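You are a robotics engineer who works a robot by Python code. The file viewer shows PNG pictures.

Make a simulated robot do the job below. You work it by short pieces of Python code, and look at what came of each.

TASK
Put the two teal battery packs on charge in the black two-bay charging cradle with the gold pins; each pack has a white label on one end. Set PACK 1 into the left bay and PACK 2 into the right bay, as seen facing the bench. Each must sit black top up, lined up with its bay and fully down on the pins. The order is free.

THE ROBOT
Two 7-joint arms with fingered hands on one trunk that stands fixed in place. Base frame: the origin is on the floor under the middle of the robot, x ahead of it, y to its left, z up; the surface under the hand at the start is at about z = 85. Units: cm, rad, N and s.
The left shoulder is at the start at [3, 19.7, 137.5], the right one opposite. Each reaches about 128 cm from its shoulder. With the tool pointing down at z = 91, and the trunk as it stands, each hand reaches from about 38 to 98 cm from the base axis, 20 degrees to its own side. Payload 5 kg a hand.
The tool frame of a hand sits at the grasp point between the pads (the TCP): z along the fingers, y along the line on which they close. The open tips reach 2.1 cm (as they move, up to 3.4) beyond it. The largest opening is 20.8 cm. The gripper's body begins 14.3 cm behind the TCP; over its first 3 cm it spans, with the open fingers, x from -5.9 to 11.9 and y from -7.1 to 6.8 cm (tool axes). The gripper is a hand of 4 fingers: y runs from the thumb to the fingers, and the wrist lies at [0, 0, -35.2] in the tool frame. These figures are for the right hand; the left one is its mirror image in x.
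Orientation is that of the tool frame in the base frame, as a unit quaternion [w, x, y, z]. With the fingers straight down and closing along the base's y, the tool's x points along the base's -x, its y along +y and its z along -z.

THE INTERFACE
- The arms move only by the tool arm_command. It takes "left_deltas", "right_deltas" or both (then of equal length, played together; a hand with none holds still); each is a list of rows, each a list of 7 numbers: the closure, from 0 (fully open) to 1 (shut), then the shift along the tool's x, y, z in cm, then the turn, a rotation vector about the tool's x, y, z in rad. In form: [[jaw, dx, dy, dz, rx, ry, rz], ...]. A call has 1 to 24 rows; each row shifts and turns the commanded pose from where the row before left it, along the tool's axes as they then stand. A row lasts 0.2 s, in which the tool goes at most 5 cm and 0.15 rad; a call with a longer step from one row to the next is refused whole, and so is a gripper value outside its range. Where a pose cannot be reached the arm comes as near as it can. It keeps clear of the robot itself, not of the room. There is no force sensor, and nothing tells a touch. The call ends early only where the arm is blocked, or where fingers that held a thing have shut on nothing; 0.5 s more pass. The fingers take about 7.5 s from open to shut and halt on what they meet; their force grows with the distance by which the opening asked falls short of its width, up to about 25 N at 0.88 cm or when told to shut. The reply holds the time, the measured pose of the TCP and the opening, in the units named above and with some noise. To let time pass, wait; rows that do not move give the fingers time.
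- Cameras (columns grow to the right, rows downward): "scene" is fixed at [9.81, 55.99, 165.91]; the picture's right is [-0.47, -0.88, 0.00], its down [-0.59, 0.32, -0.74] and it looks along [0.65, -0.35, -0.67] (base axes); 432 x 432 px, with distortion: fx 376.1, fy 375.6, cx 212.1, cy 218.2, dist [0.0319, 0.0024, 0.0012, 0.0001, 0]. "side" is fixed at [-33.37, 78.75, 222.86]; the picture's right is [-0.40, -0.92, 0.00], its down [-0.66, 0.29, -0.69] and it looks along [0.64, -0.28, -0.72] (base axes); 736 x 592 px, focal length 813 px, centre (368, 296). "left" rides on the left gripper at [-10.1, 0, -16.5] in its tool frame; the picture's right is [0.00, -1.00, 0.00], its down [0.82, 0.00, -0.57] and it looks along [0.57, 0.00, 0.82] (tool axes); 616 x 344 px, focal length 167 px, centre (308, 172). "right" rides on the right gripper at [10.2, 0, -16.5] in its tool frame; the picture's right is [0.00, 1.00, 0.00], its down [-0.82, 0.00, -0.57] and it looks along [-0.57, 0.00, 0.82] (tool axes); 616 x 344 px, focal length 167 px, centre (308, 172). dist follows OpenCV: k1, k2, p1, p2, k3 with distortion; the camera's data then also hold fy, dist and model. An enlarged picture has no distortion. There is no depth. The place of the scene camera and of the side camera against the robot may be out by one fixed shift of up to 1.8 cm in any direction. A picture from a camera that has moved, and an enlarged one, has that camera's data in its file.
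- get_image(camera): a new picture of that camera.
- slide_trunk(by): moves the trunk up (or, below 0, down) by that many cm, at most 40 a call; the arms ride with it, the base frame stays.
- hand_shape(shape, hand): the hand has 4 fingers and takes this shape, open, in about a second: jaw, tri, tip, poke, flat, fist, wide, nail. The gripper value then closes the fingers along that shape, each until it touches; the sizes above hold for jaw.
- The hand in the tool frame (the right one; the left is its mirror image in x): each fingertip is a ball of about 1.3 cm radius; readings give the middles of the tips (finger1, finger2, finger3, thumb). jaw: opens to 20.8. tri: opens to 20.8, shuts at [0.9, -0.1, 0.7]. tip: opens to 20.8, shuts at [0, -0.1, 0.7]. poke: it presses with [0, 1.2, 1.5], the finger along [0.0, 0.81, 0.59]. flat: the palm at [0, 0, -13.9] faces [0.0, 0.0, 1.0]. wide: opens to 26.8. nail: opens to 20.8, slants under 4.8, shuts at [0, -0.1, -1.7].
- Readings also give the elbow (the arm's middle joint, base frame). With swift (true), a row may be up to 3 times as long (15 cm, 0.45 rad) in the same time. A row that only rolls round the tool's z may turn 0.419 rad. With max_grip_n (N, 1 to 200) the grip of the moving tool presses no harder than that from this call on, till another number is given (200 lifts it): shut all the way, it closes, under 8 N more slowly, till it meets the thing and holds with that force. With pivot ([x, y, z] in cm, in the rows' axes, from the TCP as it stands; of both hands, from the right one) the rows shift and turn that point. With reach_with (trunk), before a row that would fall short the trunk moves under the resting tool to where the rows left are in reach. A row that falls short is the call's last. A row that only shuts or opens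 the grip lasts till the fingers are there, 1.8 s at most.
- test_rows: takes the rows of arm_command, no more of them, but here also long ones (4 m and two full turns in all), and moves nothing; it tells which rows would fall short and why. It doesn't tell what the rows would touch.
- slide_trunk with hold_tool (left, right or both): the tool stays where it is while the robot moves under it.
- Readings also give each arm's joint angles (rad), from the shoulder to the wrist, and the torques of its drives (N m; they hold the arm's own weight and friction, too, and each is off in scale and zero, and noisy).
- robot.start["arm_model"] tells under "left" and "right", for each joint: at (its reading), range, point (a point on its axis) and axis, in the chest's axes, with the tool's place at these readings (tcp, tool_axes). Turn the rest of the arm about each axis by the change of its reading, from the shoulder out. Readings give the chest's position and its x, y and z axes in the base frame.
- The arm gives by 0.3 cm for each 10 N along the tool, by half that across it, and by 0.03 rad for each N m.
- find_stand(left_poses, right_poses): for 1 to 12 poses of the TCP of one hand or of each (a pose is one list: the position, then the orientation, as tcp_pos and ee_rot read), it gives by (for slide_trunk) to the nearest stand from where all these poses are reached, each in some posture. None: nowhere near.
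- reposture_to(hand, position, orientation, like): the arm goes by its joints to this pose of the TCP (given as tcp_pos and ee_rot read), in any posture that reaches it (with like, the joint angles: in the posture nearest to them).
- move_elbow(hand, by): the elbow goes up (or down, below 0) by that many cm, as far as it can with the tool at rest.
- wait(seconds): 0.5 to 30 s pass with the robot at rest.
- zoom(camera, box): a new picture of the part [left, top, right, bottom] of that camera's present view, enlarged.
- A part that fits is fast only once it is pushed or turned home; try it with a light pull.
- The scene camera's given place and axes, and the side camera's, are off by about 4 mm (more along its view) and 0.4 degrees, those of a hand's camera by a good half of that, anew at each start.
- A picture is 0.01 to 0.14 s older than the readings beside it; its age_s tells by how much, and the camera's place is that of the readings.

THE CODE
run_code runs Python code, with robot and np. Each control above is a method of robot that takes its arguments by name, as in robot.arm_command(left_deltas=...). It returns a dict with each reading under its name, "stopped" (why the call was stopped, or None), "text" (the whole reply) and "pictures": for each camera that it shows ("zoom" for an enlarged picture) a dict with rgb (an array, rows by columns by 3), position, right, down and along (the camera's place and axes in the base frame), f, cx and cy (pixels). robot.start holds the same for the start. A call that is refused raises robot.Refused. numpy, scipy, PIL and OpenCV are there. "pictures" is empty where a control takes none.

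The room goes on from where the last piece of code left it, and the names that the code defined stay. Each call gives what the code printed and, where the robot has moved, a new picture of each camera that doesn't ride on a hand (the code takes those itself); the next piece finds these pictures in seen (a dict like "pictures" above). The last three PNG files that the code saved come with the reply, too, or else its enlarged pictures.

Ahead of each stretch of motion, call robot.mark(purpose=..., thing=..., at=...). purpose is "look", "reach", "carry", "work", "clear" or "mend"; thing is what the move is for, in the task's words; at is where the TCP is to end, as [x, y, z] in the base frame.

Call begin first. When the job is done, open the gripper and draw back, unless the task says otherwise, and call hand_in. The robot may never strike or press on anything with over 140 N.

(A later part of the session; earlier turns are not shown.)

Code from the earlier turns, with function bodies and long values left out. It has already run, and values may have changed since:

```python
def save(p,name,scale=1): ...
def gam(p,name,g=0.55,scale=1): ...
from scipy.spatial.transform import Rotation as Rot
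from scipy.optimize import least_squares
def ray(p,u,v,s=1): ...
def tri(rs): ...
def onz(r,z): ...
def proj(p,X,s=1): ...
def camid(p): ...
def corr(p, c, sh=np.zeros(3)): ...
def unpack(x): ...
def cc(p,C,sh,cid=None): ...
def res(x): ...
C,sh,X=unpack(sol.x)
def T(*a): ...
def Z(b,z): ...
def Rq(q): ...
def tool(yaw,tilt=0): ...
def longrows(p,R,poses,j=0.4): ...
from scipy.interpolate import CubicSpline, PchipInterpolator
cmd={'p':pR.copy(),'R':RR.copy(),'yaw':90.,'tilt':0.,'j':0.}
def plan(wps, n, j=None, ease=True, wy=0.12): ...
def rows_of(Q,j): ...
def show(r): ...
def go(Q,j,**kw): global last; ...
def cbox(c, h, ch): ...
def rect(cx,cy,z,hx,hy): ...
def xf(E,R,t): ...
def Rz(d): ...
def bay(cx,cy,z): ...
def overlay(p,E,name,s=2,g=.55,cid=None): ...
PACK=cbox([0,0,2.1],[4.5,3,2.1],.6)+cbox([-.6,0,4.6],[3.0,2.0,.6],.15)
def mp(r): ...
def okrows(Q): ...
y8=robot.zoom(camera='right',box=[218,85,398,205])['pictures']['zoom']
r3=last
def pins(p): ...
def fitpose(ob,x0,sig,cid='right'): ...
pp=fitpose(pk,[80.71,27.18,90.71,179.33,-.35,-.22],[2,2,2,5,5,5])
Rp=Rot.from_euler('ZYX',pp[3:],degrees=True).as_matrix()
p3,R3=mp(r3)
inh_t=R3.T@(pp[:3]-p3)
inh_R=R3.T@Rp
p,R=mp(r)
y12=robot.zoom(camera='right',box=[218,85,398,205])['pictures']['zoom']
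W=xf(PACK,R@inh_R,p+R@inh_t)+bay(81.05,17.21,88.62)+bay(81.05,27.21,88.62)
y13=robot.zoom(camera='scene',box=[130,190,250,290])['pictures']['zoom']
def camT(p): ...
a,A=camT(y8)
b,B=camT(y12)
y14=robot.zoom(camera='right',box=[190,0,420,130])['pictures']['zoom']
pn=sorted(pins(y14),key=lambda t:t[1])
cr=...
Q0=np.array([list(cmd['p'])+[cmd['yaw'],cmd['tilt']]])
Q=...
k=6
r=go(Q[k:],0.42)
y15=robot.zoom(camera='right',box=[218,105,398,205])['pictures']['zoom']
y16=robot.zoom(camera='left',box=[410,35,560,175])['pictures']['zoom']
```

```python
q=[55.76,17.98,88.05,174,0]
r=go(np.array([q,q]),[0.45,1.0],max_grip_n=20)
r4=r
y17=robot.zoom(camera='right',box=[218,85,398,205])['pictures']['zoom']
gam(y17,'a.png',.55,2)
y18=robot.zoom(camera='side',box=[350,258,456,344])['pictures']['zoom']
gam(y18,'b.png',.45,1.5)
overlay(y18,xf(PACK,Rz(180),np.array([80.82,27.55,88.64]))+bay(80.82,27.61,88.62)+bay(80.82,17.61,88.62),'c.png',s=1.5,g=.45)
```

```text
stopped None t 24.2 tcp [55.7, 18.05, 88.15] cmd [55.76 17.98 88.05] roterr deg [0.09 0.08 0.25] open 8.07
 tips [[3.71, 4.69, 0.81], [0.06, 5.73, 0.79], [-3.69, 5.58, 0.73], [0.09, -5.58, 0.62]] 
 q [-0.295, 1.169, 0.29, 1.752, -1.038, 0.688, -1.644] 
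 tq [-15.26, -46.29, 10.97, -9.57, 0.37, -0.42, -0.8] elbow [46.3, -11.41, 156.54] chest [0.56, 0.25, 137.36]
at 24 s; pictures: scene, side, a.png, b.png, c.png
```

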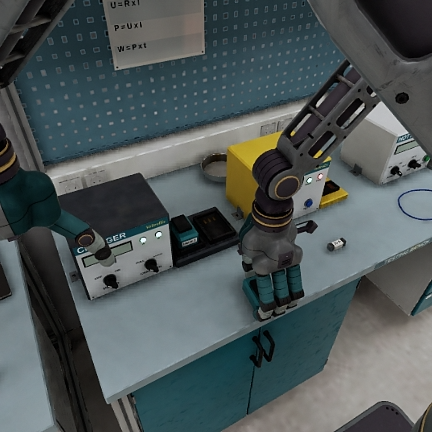

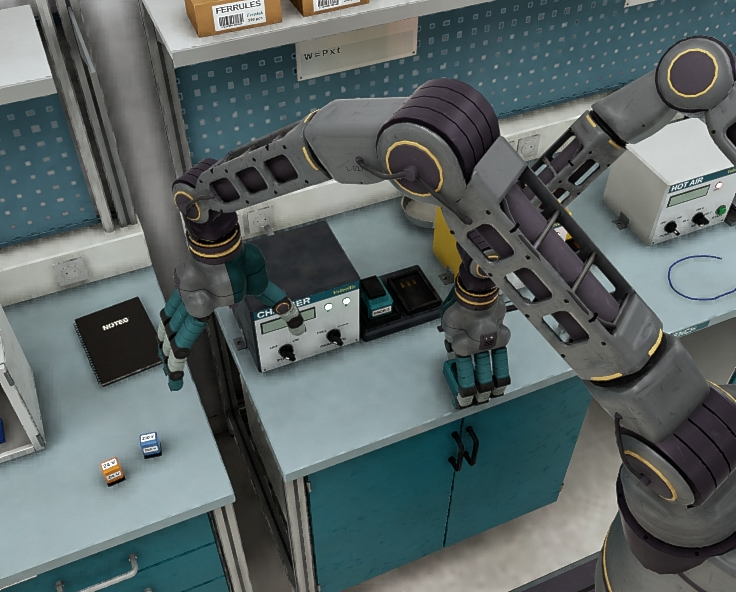

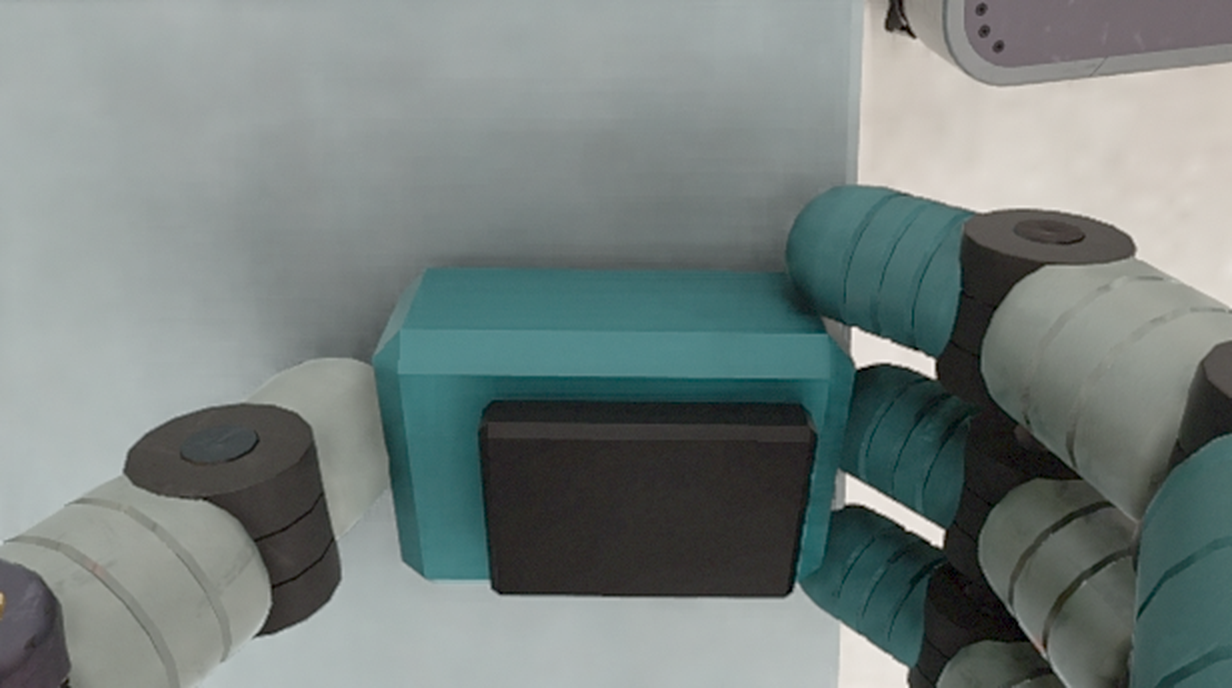

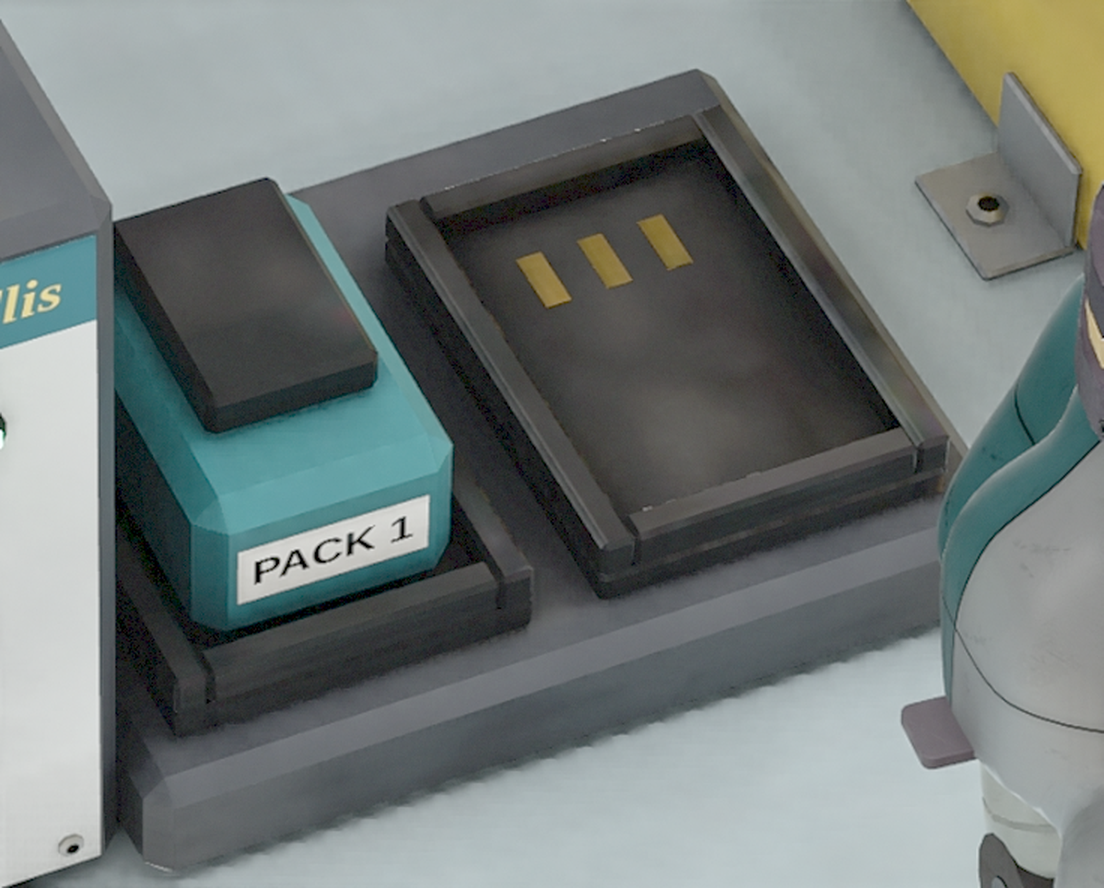

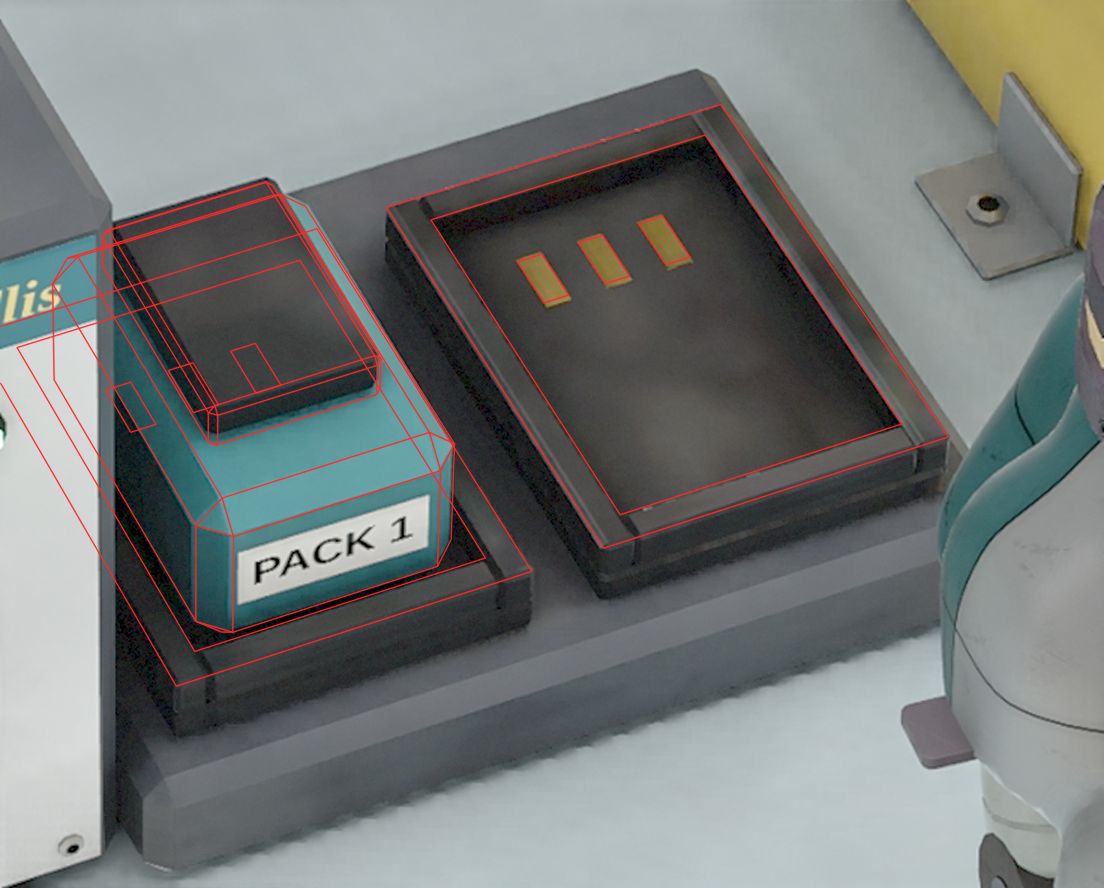

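```python
pk=[(y17,(426,268),(3.9,-3,.6)),(y17,(401,330),(3.9,-3,3.6)),(y17,(829,334),(-3.9,-3,3.6)),(y17,(401,374),(3.9,-2.4,4.2)),(y17,(829,379),(-3.9,-2.4,4.2)),(y17,(373,360),(4.5,-2.4,3.6)),(y17,(855,365),(-4.5,-2.4,3.6)),(y17,(426,578),(3.9,2.4,4.2)),(y17,(402,560),(4.5,2.4,3.6))]
pq=fitpose(pk,[55.6,17.95,84.8,-6,0,0],[2,2,2,5,1,1])
p,R=mp(r4);print('in hand',R.T@(pq[:3]-p))
dy=np.array([.5,4]+[8.2]*20+[4,1.]);dy*=173.5/dy.sum();yaw=174-np.cumsum(dy)
k=np.arange(1,25)
u=np.clip((k-2)/22,0,1);s=u*u*(3-2*u)
xs=55.76+(80.95-55.76)*s;ys=17.98+(17.65-17.98)*s
zs=PchipInterpolator([0,1,2,4,9,18,21,24],[88.05,88.6,89.8,92.8,96.3,96.6,95.7,93.9])(k)
Q=np.stack([xs,ys,zs,yaw,0*yaw],1);print(Q);assert okrows(Q)
t=robot.test_rows(right_deltas=rows_of(Q,1.0));print(t['text']);assert 'every row is in reach' in t['text']
robot.mark(purpose='carry',thing='PACK 2',at=[80.9,17.6,92.0])
r=go(Q,1.0);r5=r
y19=robot.zoom(camera='right',box=[218,85,398,205])['pictures']['zoom'];gam(y19,'a.png',.4,2)
y20=robot.zoom(camera='right',box=[190,0,420,130])['pictures']['zoom'];gam(y20,'b.png',.4,2)
y21=robot.zoom(camera='scene',box=[165,188,247,270])['pictures']['zoom'];gam(y21,'c.png',.45,2)
```

```text
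fit [55.61 17.99 84.78 -6.96 -0.45 -0.39] res [ 0.8  -0.67  0.89 -0.1  -1.13  0.56 -1.11  0.74  0.39  0.09  0.12 -0.82
  0.13 -0.8  -0.11  0.62  0.12  0.4 ]
in hand [0.08 0.08 3.37]
[[ 55.76  17.98  88.6  173.5    0.  ]
 [ 55.76  17.98  89.8  169.5    0.  ]
 [ 55.91  17.98  91.38 161.3    0.  ]
 [ 56.35  17.97  92.8  153.1    0.  ]
 [ 57.04  17.96  93.8  144.9    0.  ]
 [ 57.96  17.95  94.72 136.7    0.  ]
 [ 59.07  17.94  95.5  128.5    0.  ]
 [ 60.36  17.92  96.05 120.3    0.  ]
 [ 61.79  17.9   96.3  112.1    0.  ]
 [ 63.33  17.88  96.37 103.9    0.  ]
 [ 64.96  17.86  96.42  95.7    0.  ]
 [ 66.64  17.84  96.47  87.5    0.  ]
 [ 68.36  17.81  96.51  79.3    0.  ]
 [ 70.07  17.79  96.54  71.1    0.  ]
 [ 71.75  17.77  96.57  62.9    0.  ]
 [ 73.38  17.75  96.59  54.7    0.  ]
 [ 74.92  17.73  96.6   46.5    0.  ]
 [ 76.35  17.71  96.6   38.3    0.  ]
 [ 77.64  17.69  96.46  30.1    0.  ]
 [ 78.75  17.68  96.11  21.9    0.  ]
 [ 79.67  17.67  95.7   13.7    0.  ]
 [ 80.36  17.66  95.22   5.5    0.  ]
 [ 80.8   17.65  94.61   1.5    0.  ]
 [ 80.95  17.65  93.9    0.5    0.  ]]
max step (np.float64(1.7133929687059934), np.float64(0.14311699866353547))
every row is in reach
right fingertips at the last pose, as now bent (base frame): [[85.4, 21.3, 93.4], [86.5, 17.6, 93.3], [86.4, 13.9, 93.4], [75.2, 17.5, 93.6]]
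stopped None t 29.5 tcp [80.64, 17.52, 94.23] cmd [80.95 17.65 93.9 ] roterr deg [ 0.24 -0.08  0.31] open 7.91
 tips [[3.74, 4.18, 0.71], [-0.01, 5.86, 0.89], [-3.71, 5.49, 0.91], [0.01, -5.48, 0.5]] 
 q [-0.473, 1.347, -0.176, 0.96, -0.171, 0.979, 0.511] 
 tq [-20.28, -60.93, -1.3, -23.67, -0.18, -0.35, -1.05] elbow [45.74, -2.06, 150.52] chest [0.7, 0.24, 137.35]
at 29 s; pictures: scene, side, a.png, b.png, c.png
```

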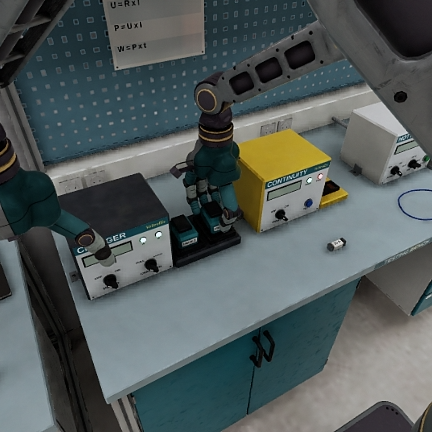

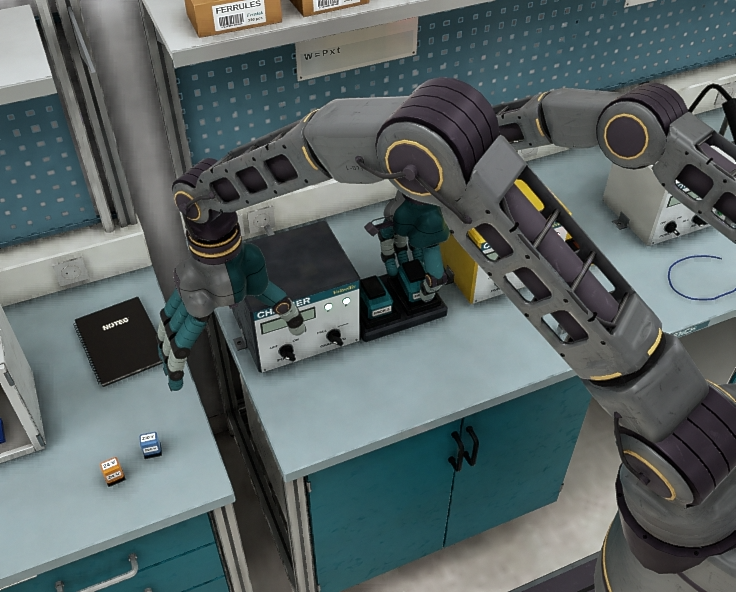

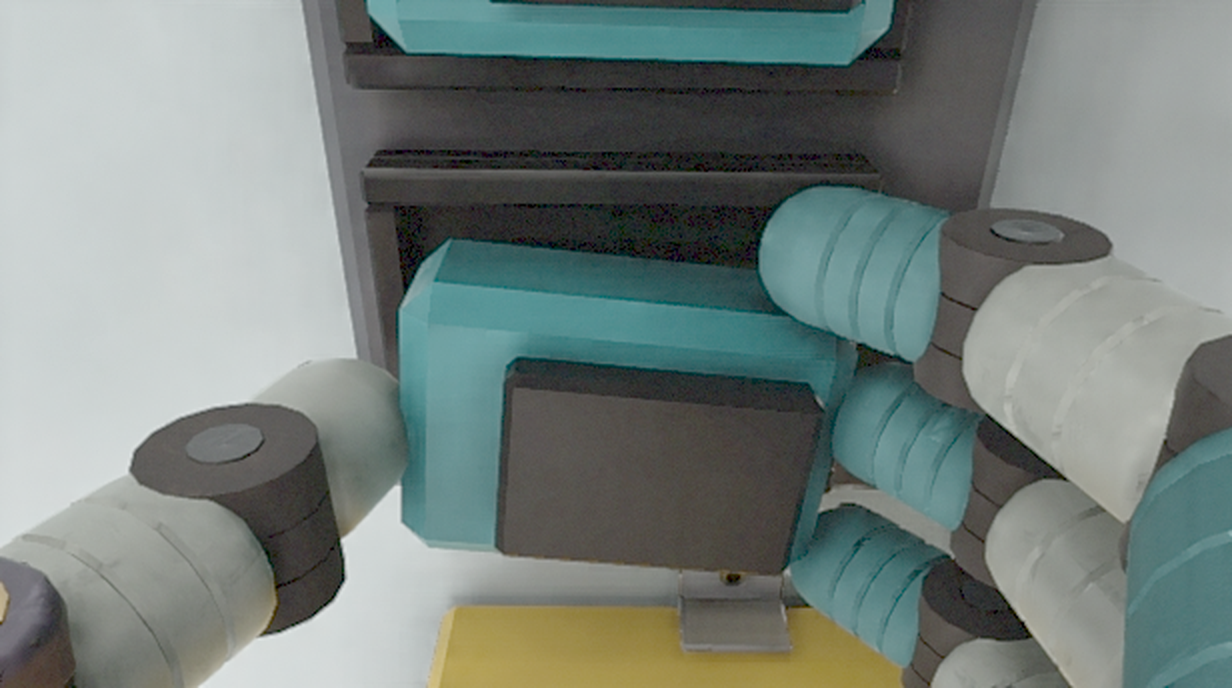

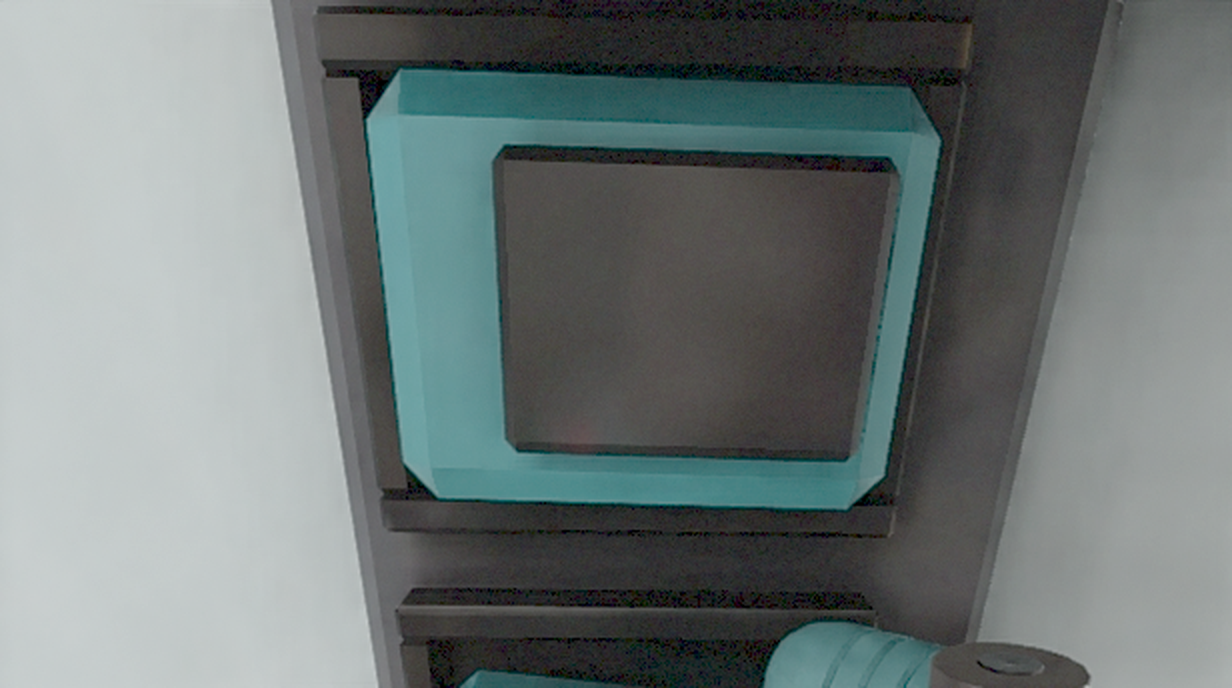

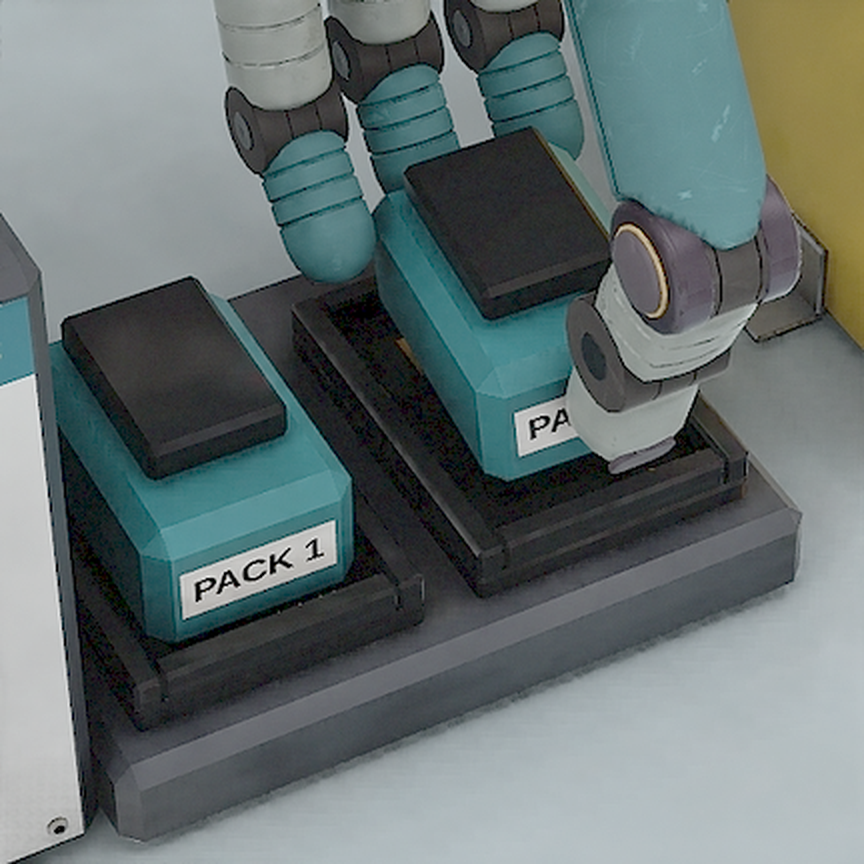

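```python
pk=[(y19,(450,239),(3.9,-3,.6)),(y19,(433,281),(3.9,-3,3.6)),(y19,(427,321),(3.9,-2.4,4.2)),(y19,(398,310),(4.5,-2.4,3.6)),(y19,(401,521),(4.5,2.4,3.6)),(y19,(426,545),(3.9,2.4,4.2)),(y19,(836,363),(-3.9,-2.4,4.2)),(y19,(858,347),(-4.5,-2.4,3.6)),(y19,(419,266),(4.5,-2.4,.6))]
pq=fitpose(pk,[80.7,17.5,90.8,175,0,0],[2,2,2,15,15,15])
p1=[(y20,(401,69),(3.9,-3,3.6)),(y20,(907,86),(-3.9,-3,3.6)),(y20,(399,114),(3.9,-2.4,4.2)),(y20,(914,131),(-3.9,-2.4,4.2)),(y20,(366,120),(4.5,-2.4,3.6)),(y20,(942,139),(-4.5,-2.4,3.6)),(y20,(402,462),(4.5,2.4,3.6)),(y20,(886,475),(-4.5,2.4,3.6)),(y20,(436,497),(3.9,3,3.6)),(y20,(850,508),(-3.9,3,3.6))]
pa=fitpose(p1,[80.8,27.6,88.6,180,0,0],[2,2,2,15,5,5])
cr=[(y20,(385,529),(-5.65,.85,.84)),(y20,(891,536),(5.65,.85,.84)),(y20,(398,609),(-5.65,-.87,.86)),(y20,(876,613),(5.65,-.87,.86)),(y20,(317,14),(-5.65,9.15,.84)),(y20,(973,25),(5.65,9.15,.84))]
cq=fitpose(cr,[80.82,22.55,88.64,0,0,0],[2,2,2,3,.3,.3])
ps=[(y21,(505,480),(4.5,-2.4,.6)),(y21,(483,470),(3.9,-3,.6)),(y21,(505,398),(4.5,-2.4,3.6)),(y21,(477,390),(3.9,-3,3.6)),(y21,(497,366),(3.9,-2.4,4.2)),(y21,(372,214),(-3.9,-3,3.6)),(y21,(387,193),(-3.9,-2.4,4.2))]
pqs=pq.copy();pqs[:3]+=np.array([80.82,22.61,88.64])-cq[:3]
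print(pqs);fitpose(ps,pqs,[.3,.3,.3,15,15,15],'scene')
PACK=cbox([0,0,2.1],[4.5,3,2.1],.6)+cbox([-.6,0,4.7],[3.0,1.9,.6],.15)
E=lambda x:Rot.from_euler('ZYX',x[3:],degrees=True).as_matrix()
overlay(y21,xf(PACK,E(pqs),pqs[:3])+bay(80.82,17.61,88.62),'a.png',s=2.5,g=.45)
y22=robot.zoom(camera='right',box=[255,120,365,192])['pictures']['zoom']
overlay(y22,xf(PACK,E(pq),pq[:3]),'b.png',g=.5)
y23=robot.zoom(camera='side',box=[350,248,456,334])['pictures']['zoom']
overlay(y23,xf(PACK,E(pqs),pqs[:3]),'c.png',s=1.5,g=.45)
```

```text
fit [ 80.64  17.43  89.93 174.3   -1.85   4.81] res [-1.02  0.64 -1.23  0.69  0.36  2.    1.49 -0.46 -0.77  3.32 -1.14 -3.83
  0.34 -4.15  0.36  3.22  1.52 -1.5 ]
fit [ 80.88  27.69  88.63 179.26  -0.15   1.73] res [ 0.31 -0.1   2.63  0.38 -1.58 -1.42 -1.39 -1.16  1.17 -0.34 -1.97 -0.23
  0.69  0.45 -0.48  0.24  2.21  1.65 -1.41  1.23]
fit [80.79 22.83 88.49  0.01  0.02 -0.1 ] res [ 1.97  1.18 -2.02 -0.   -0.64 -0.57  0.43  0.62 -0.05 -0.39  0.23 -0.55]
[ 80.67  17.21  90.08 174.3   -1.85   4.81]
fit [ 80.69  17.29  89.88 174.08  -0.89   1.39] res [ 3.93 -0.58 -3.29  1.53  0.8  -0.56 -0.98 -0.41 -0.56  0.48 -2.01  0.39
  2.16 -0.96]
at 29 s; pictures: a.png, b.png, c.png
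```

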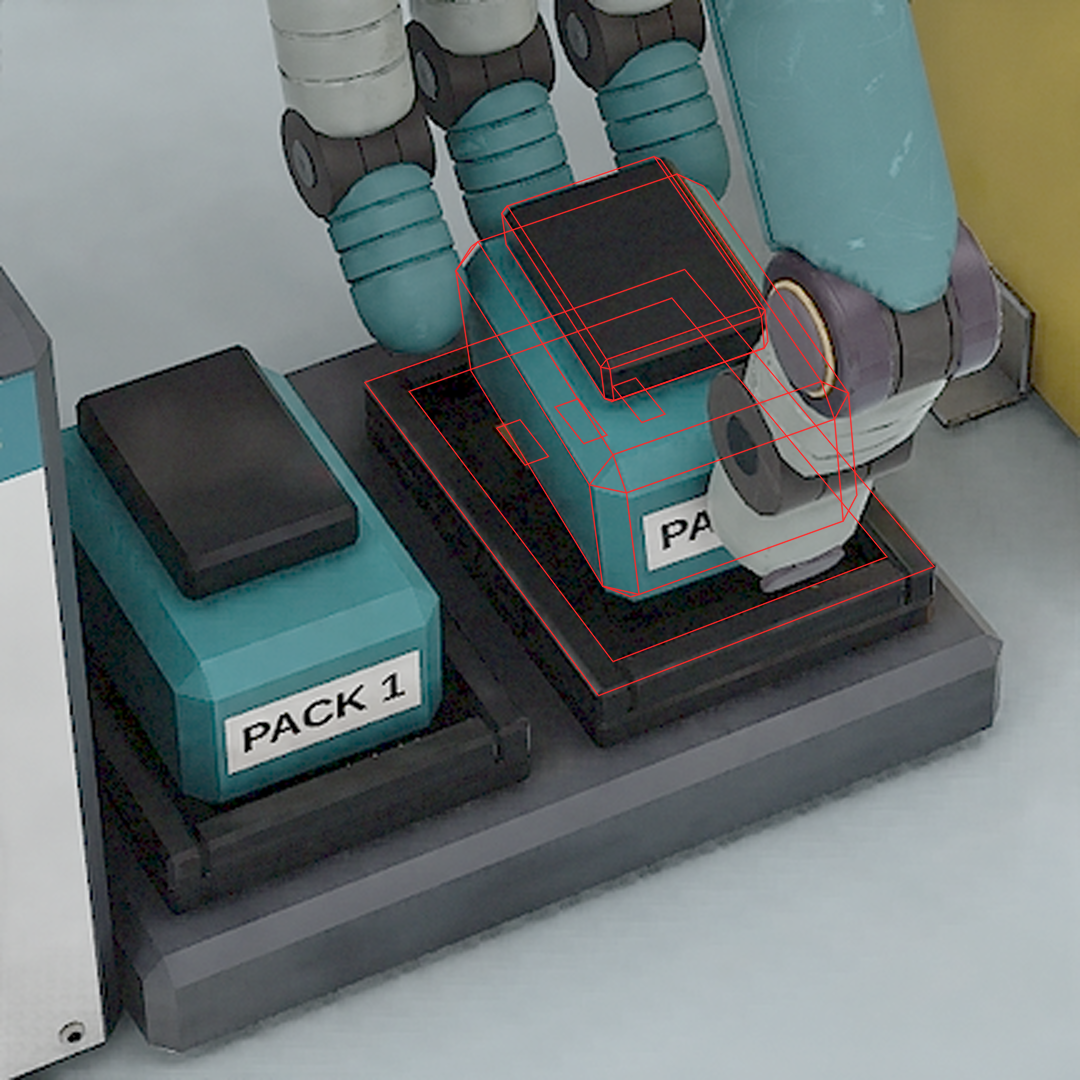

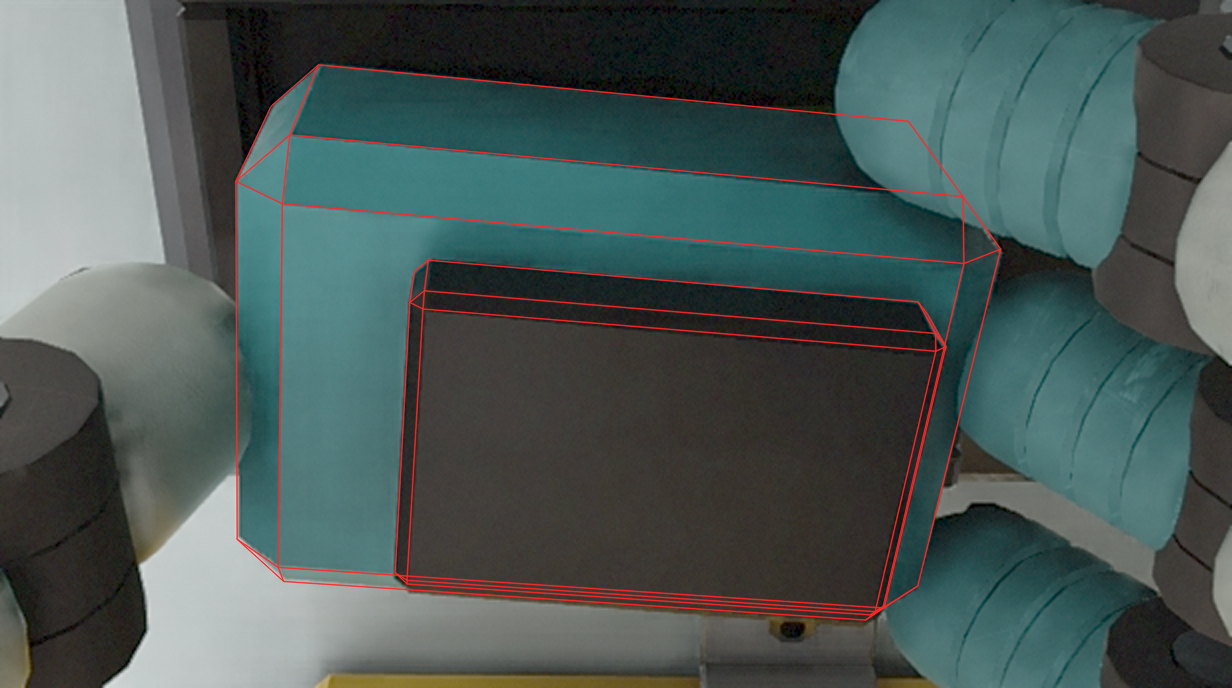

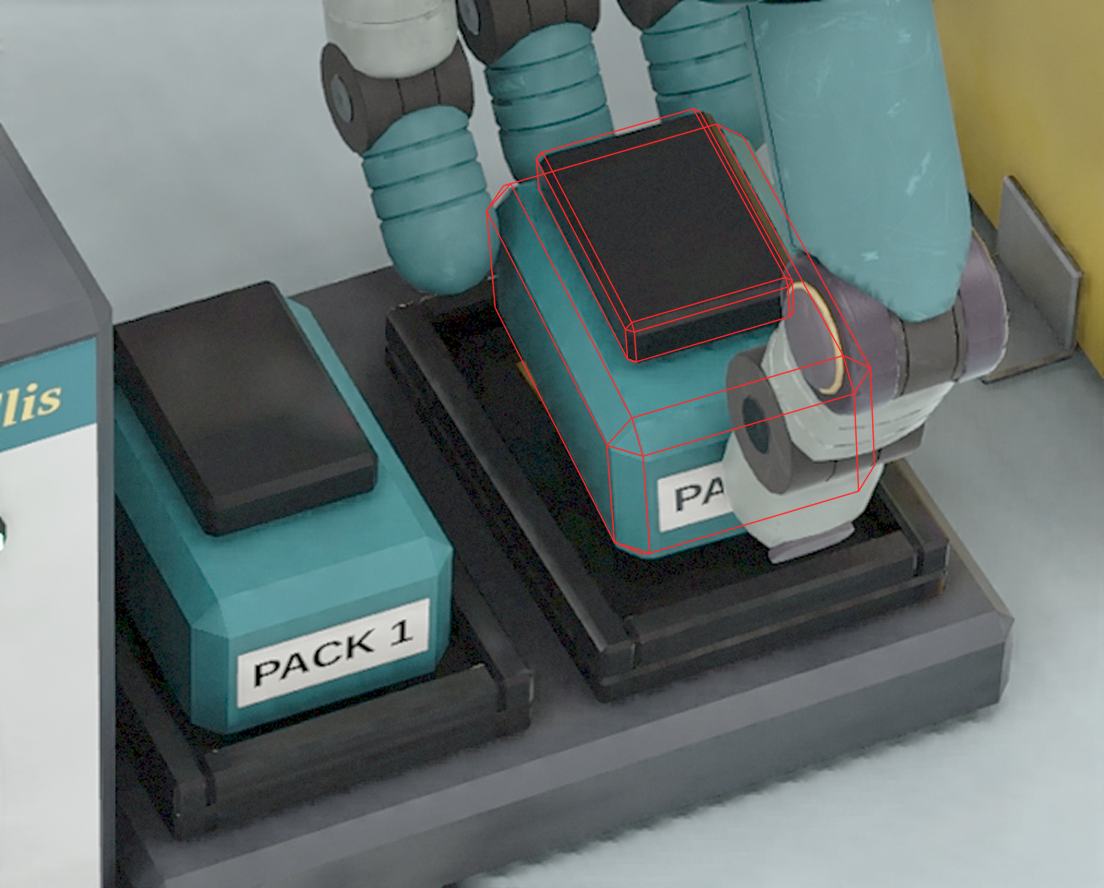

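```python
off=np.array([80.82,22.61,88.64])-cq[:3]
def f(x):
    R=E(x);r=[]
    for p,uv,M in pk: r+=list((proj(cc(p,C,sh,'right'),R@np.array(M)+x[:3]-off,2)[0]-uv))
    for p,uv,M in ps: r+=list((proj(cc(p,C,sh,'scene'),R@np.array(M)+x[:3],2)[0]-uv))
    return r
xj=least_squares(f,pqs).x;print(xj)
roll=float(np.clip(xj[5],1,3.5))
R0_=tool(cmd['yaw'],cmd['tilt']);yw=cmd['yaw']+180-xj[3];R1_=tool(yw,-roll)
p,R=mp(r5);rel=xj[:3]-off-p
dR=R1_@R0_.T;print('after',Rot.from_matrix(dR@E(xj)).as_euler('ZYX',degrees=True),rel)
d=np.array([80.82,17.61,88.62])-(xj[:3]+dR@rel-rel);print(d)
assert np.abs(d[:2]).max()<.6
w=np.array([.35,.8,1,1,1,1,1]);zz=np.array([.03,.12,.3,.55,.8,.95,1])*(d[2]-.15)
Q=np.stack([cmd['p'][0]+w*d[0],cmd['p'][1]+w*d[1],cmd['p'][2]+zz,cmd['yaw']+w*(yw-cmd['yaw']),-roll*w],1);print(Q);assert okrows(Q)
r=go(Q,1.0)
y24=robot.zoom(camera='right',box=[218,85,398,205])['pictures']['zoom'];gam(y24,'a.png',.4,2)
W=xf(PACK,Rz(180),np.array([80.82,17.61,88.64]))+xf(PACK,Rz(180),np.array([80.82,27.61,88.64]))
y25=robot.zoom(camera='scene',box=[165,188,247,270])['pictures']['zoom'];overlay(y25,W,'b.png',s=2.5,g=.45)
y26=robot.zoom(camera='side',box=[350,248,456,334])['pictures']['zoom'];overlay(y26,W,'c.png',s=1.5,g=.45)
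```

```text
[ 80.69  17.21  89.98 174.38  -1.3    3.8 ]
after [-179.91   -1.67    0.32] [ 0.02 -0.1  -4.4 ]
[ 0.15  0.13 -1.36]
[[81.   17.7  93.85  2.47 -1.22]
 [81.07 17.76 93.72  5.   -2.8 ]
 [81.1  17.78 93.45  6.12 -3.5 ]
 [81.1  17.78 93.07  6.12 -3.5 ]
 [81.1  17.78 92.69  6.12 -3.5 ]
 [81.1  17.78 92.46  6.12 -3.5 ]
 [81.1  17.78 92.39  6.12 -3.5 ]]
max step (np.float64(0.3779905518919264), np.float64(0.05202862565966928))
stopped None t 31.3 tcp [80.99, 17.81, 92.79] cmd [81.1  17.78 92.39] roterr deg [ 0.11 -0.67  0.18] open 7.91
 tips [[3.74, 4.18, 0.71], [0.01, 5.96, 0.81], [-3.71, 5.49, 0.91], [-0.03, -5.44, 0.58]] 
 q [-0.428, 1.344, -0.129, 0.983, -0.175, 0.925, 0.393] 
 tq [-18.12, -55.53, 1.65, -19.61, 0.37, -0.74, -0.76] elbow [46.26, -4.04, 150.57] chest [0.58, 0.34, 137.33]
at 31 s; pictures: scene, side, a.png, b.png, c.png
```

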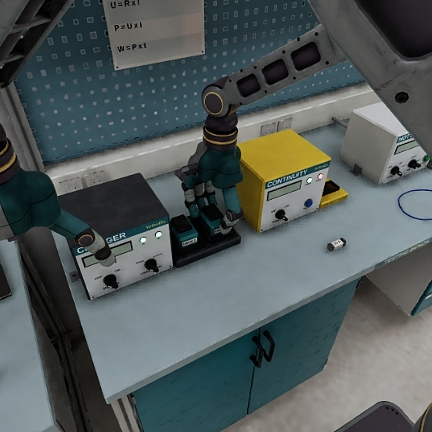

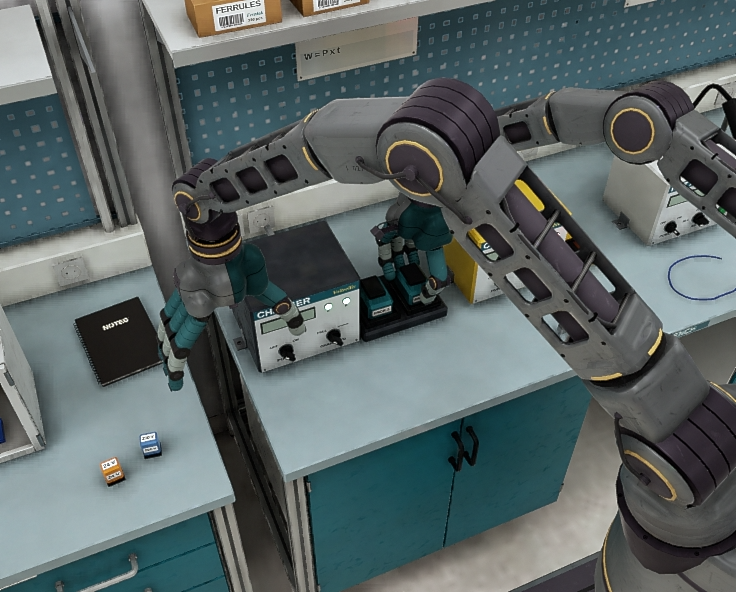

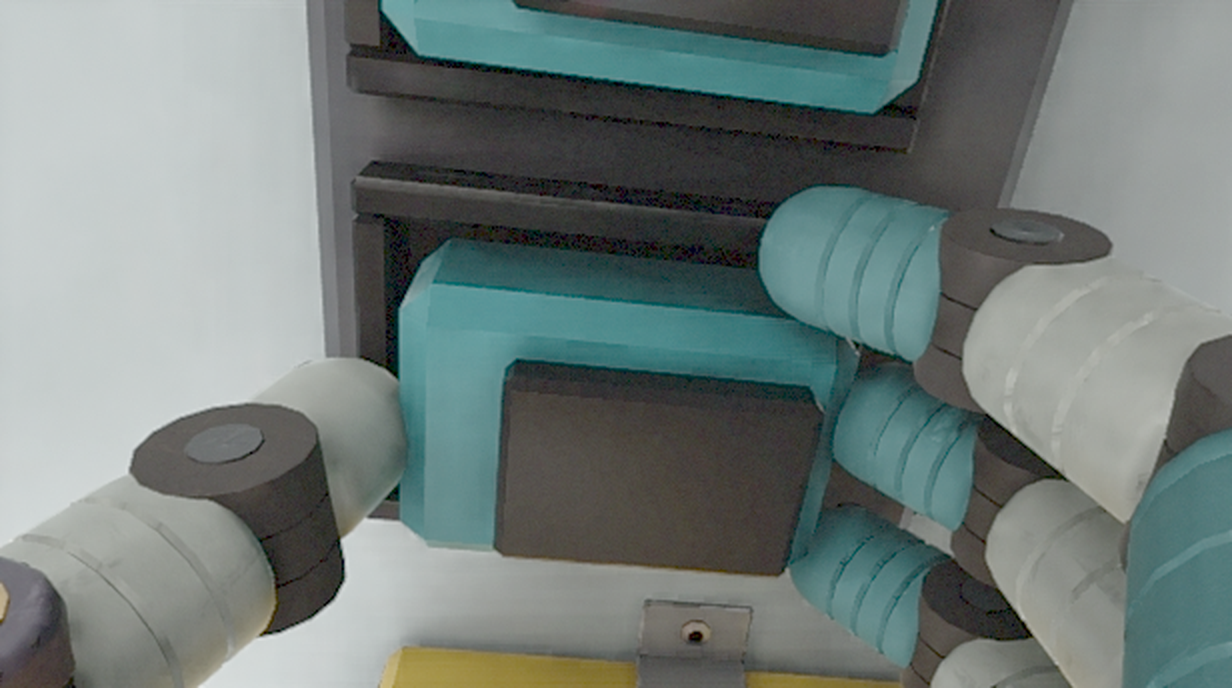

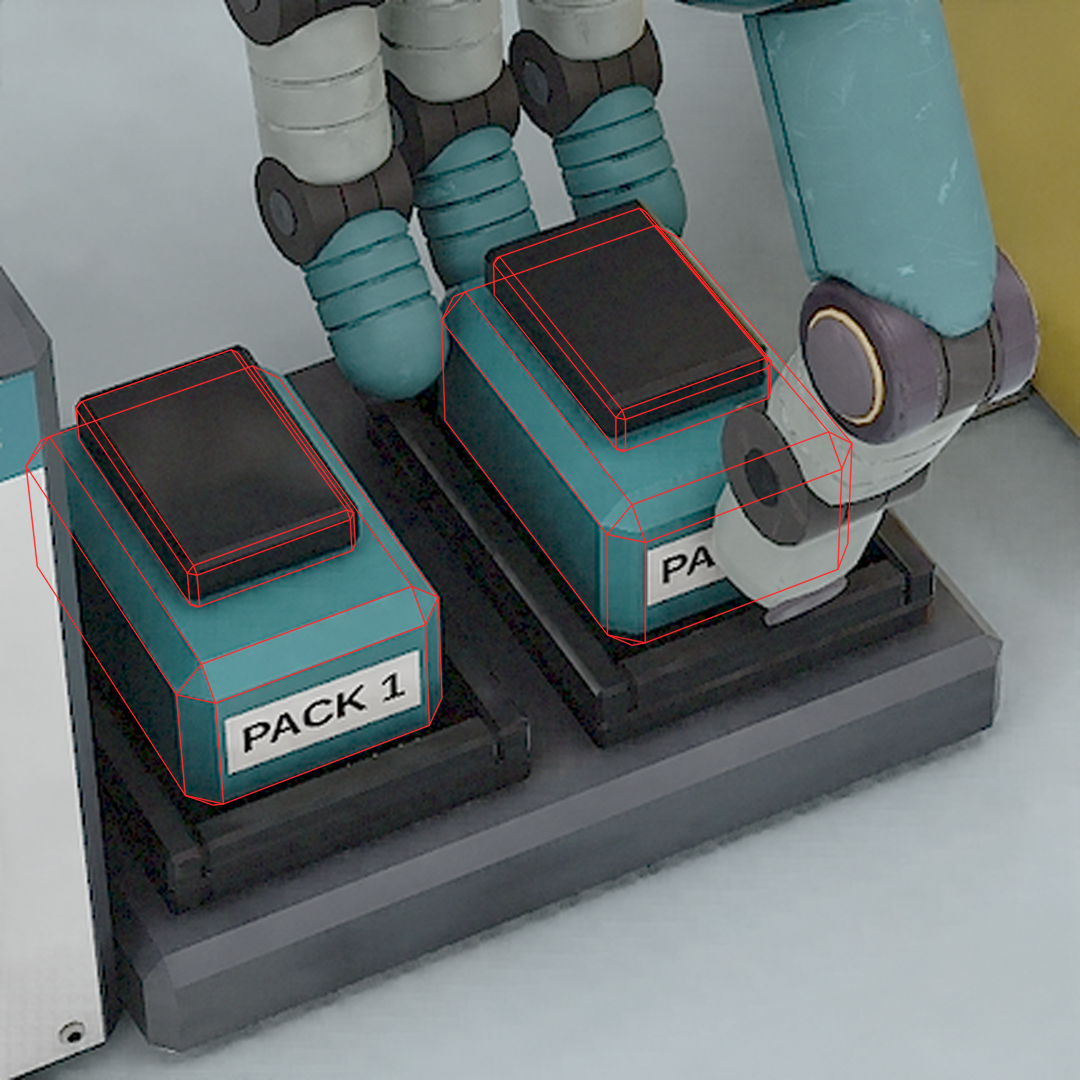

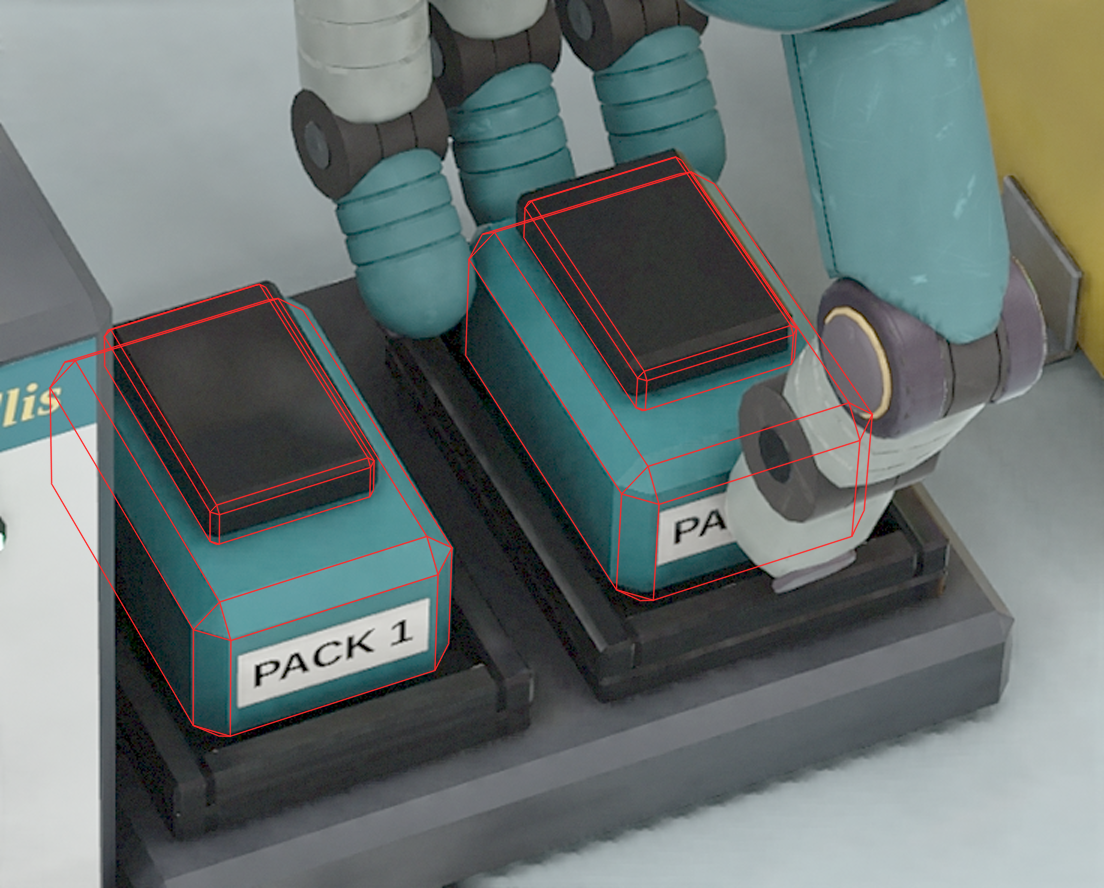

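```python
robot.mark(purpose='clear',thing='PACK 2',at=[70,13,114])
Q0=np.array([list(cmd['p'])+[cmd['yaw'],cmd['tilt']]])
Q=plan([[81.05,17.75,98,6.1,-3.3],[78,17,107,6.1,-1.5],[70,13,114,6.1,0]],14)
assert okrows(Q)
r=go(np.vstack([Q0,Q]),0.42)
y25=robot.zoom(camera='scene',box=[165,188,247,270])['pictures']['zoom'];overlay(y25,W,'a.png',s=2.5,g=.45)
y26=robot.zoom(camera='side',box=[350,248,456,334])['pictures']['zoom'];overlay(y26,W,'b.png',s=1.5,g=.45)
y27=robot.zoom(camera='side',box=[240,225,470,400])['pictures']['zoom'];gam(y27,'c.png',.6,1.5)
```

```text
max step (np.float64(2.579895504930126), np.float64(0.009683215504644228))
stopped None t 35.7 tcp [69.81, 12.84, 114.29] cmd [ 70.  13. 114.] roterr deg [ 0.41 -0.06 -0.19] open 12.02
 tips [[3.74, 7.28, 0.78], [0.03, 7.36, 0.83], [-3.74, 7.32, 0.86], [-0.01, -7.52, 0.66]] 
 q [-0.59, 0.873, -0.175, 1.456, -0.208, 0.981, 0.492] 
 tq [-16.29, -44.71, 1.38, -19.91, 0.13, -0.38, -1.38] elbow [36.27, -9.11, 170.68] chest [0.54, 0.33, 137.32]
at 36 s; pictures: scene, side, a.png, b.png, c.png
```

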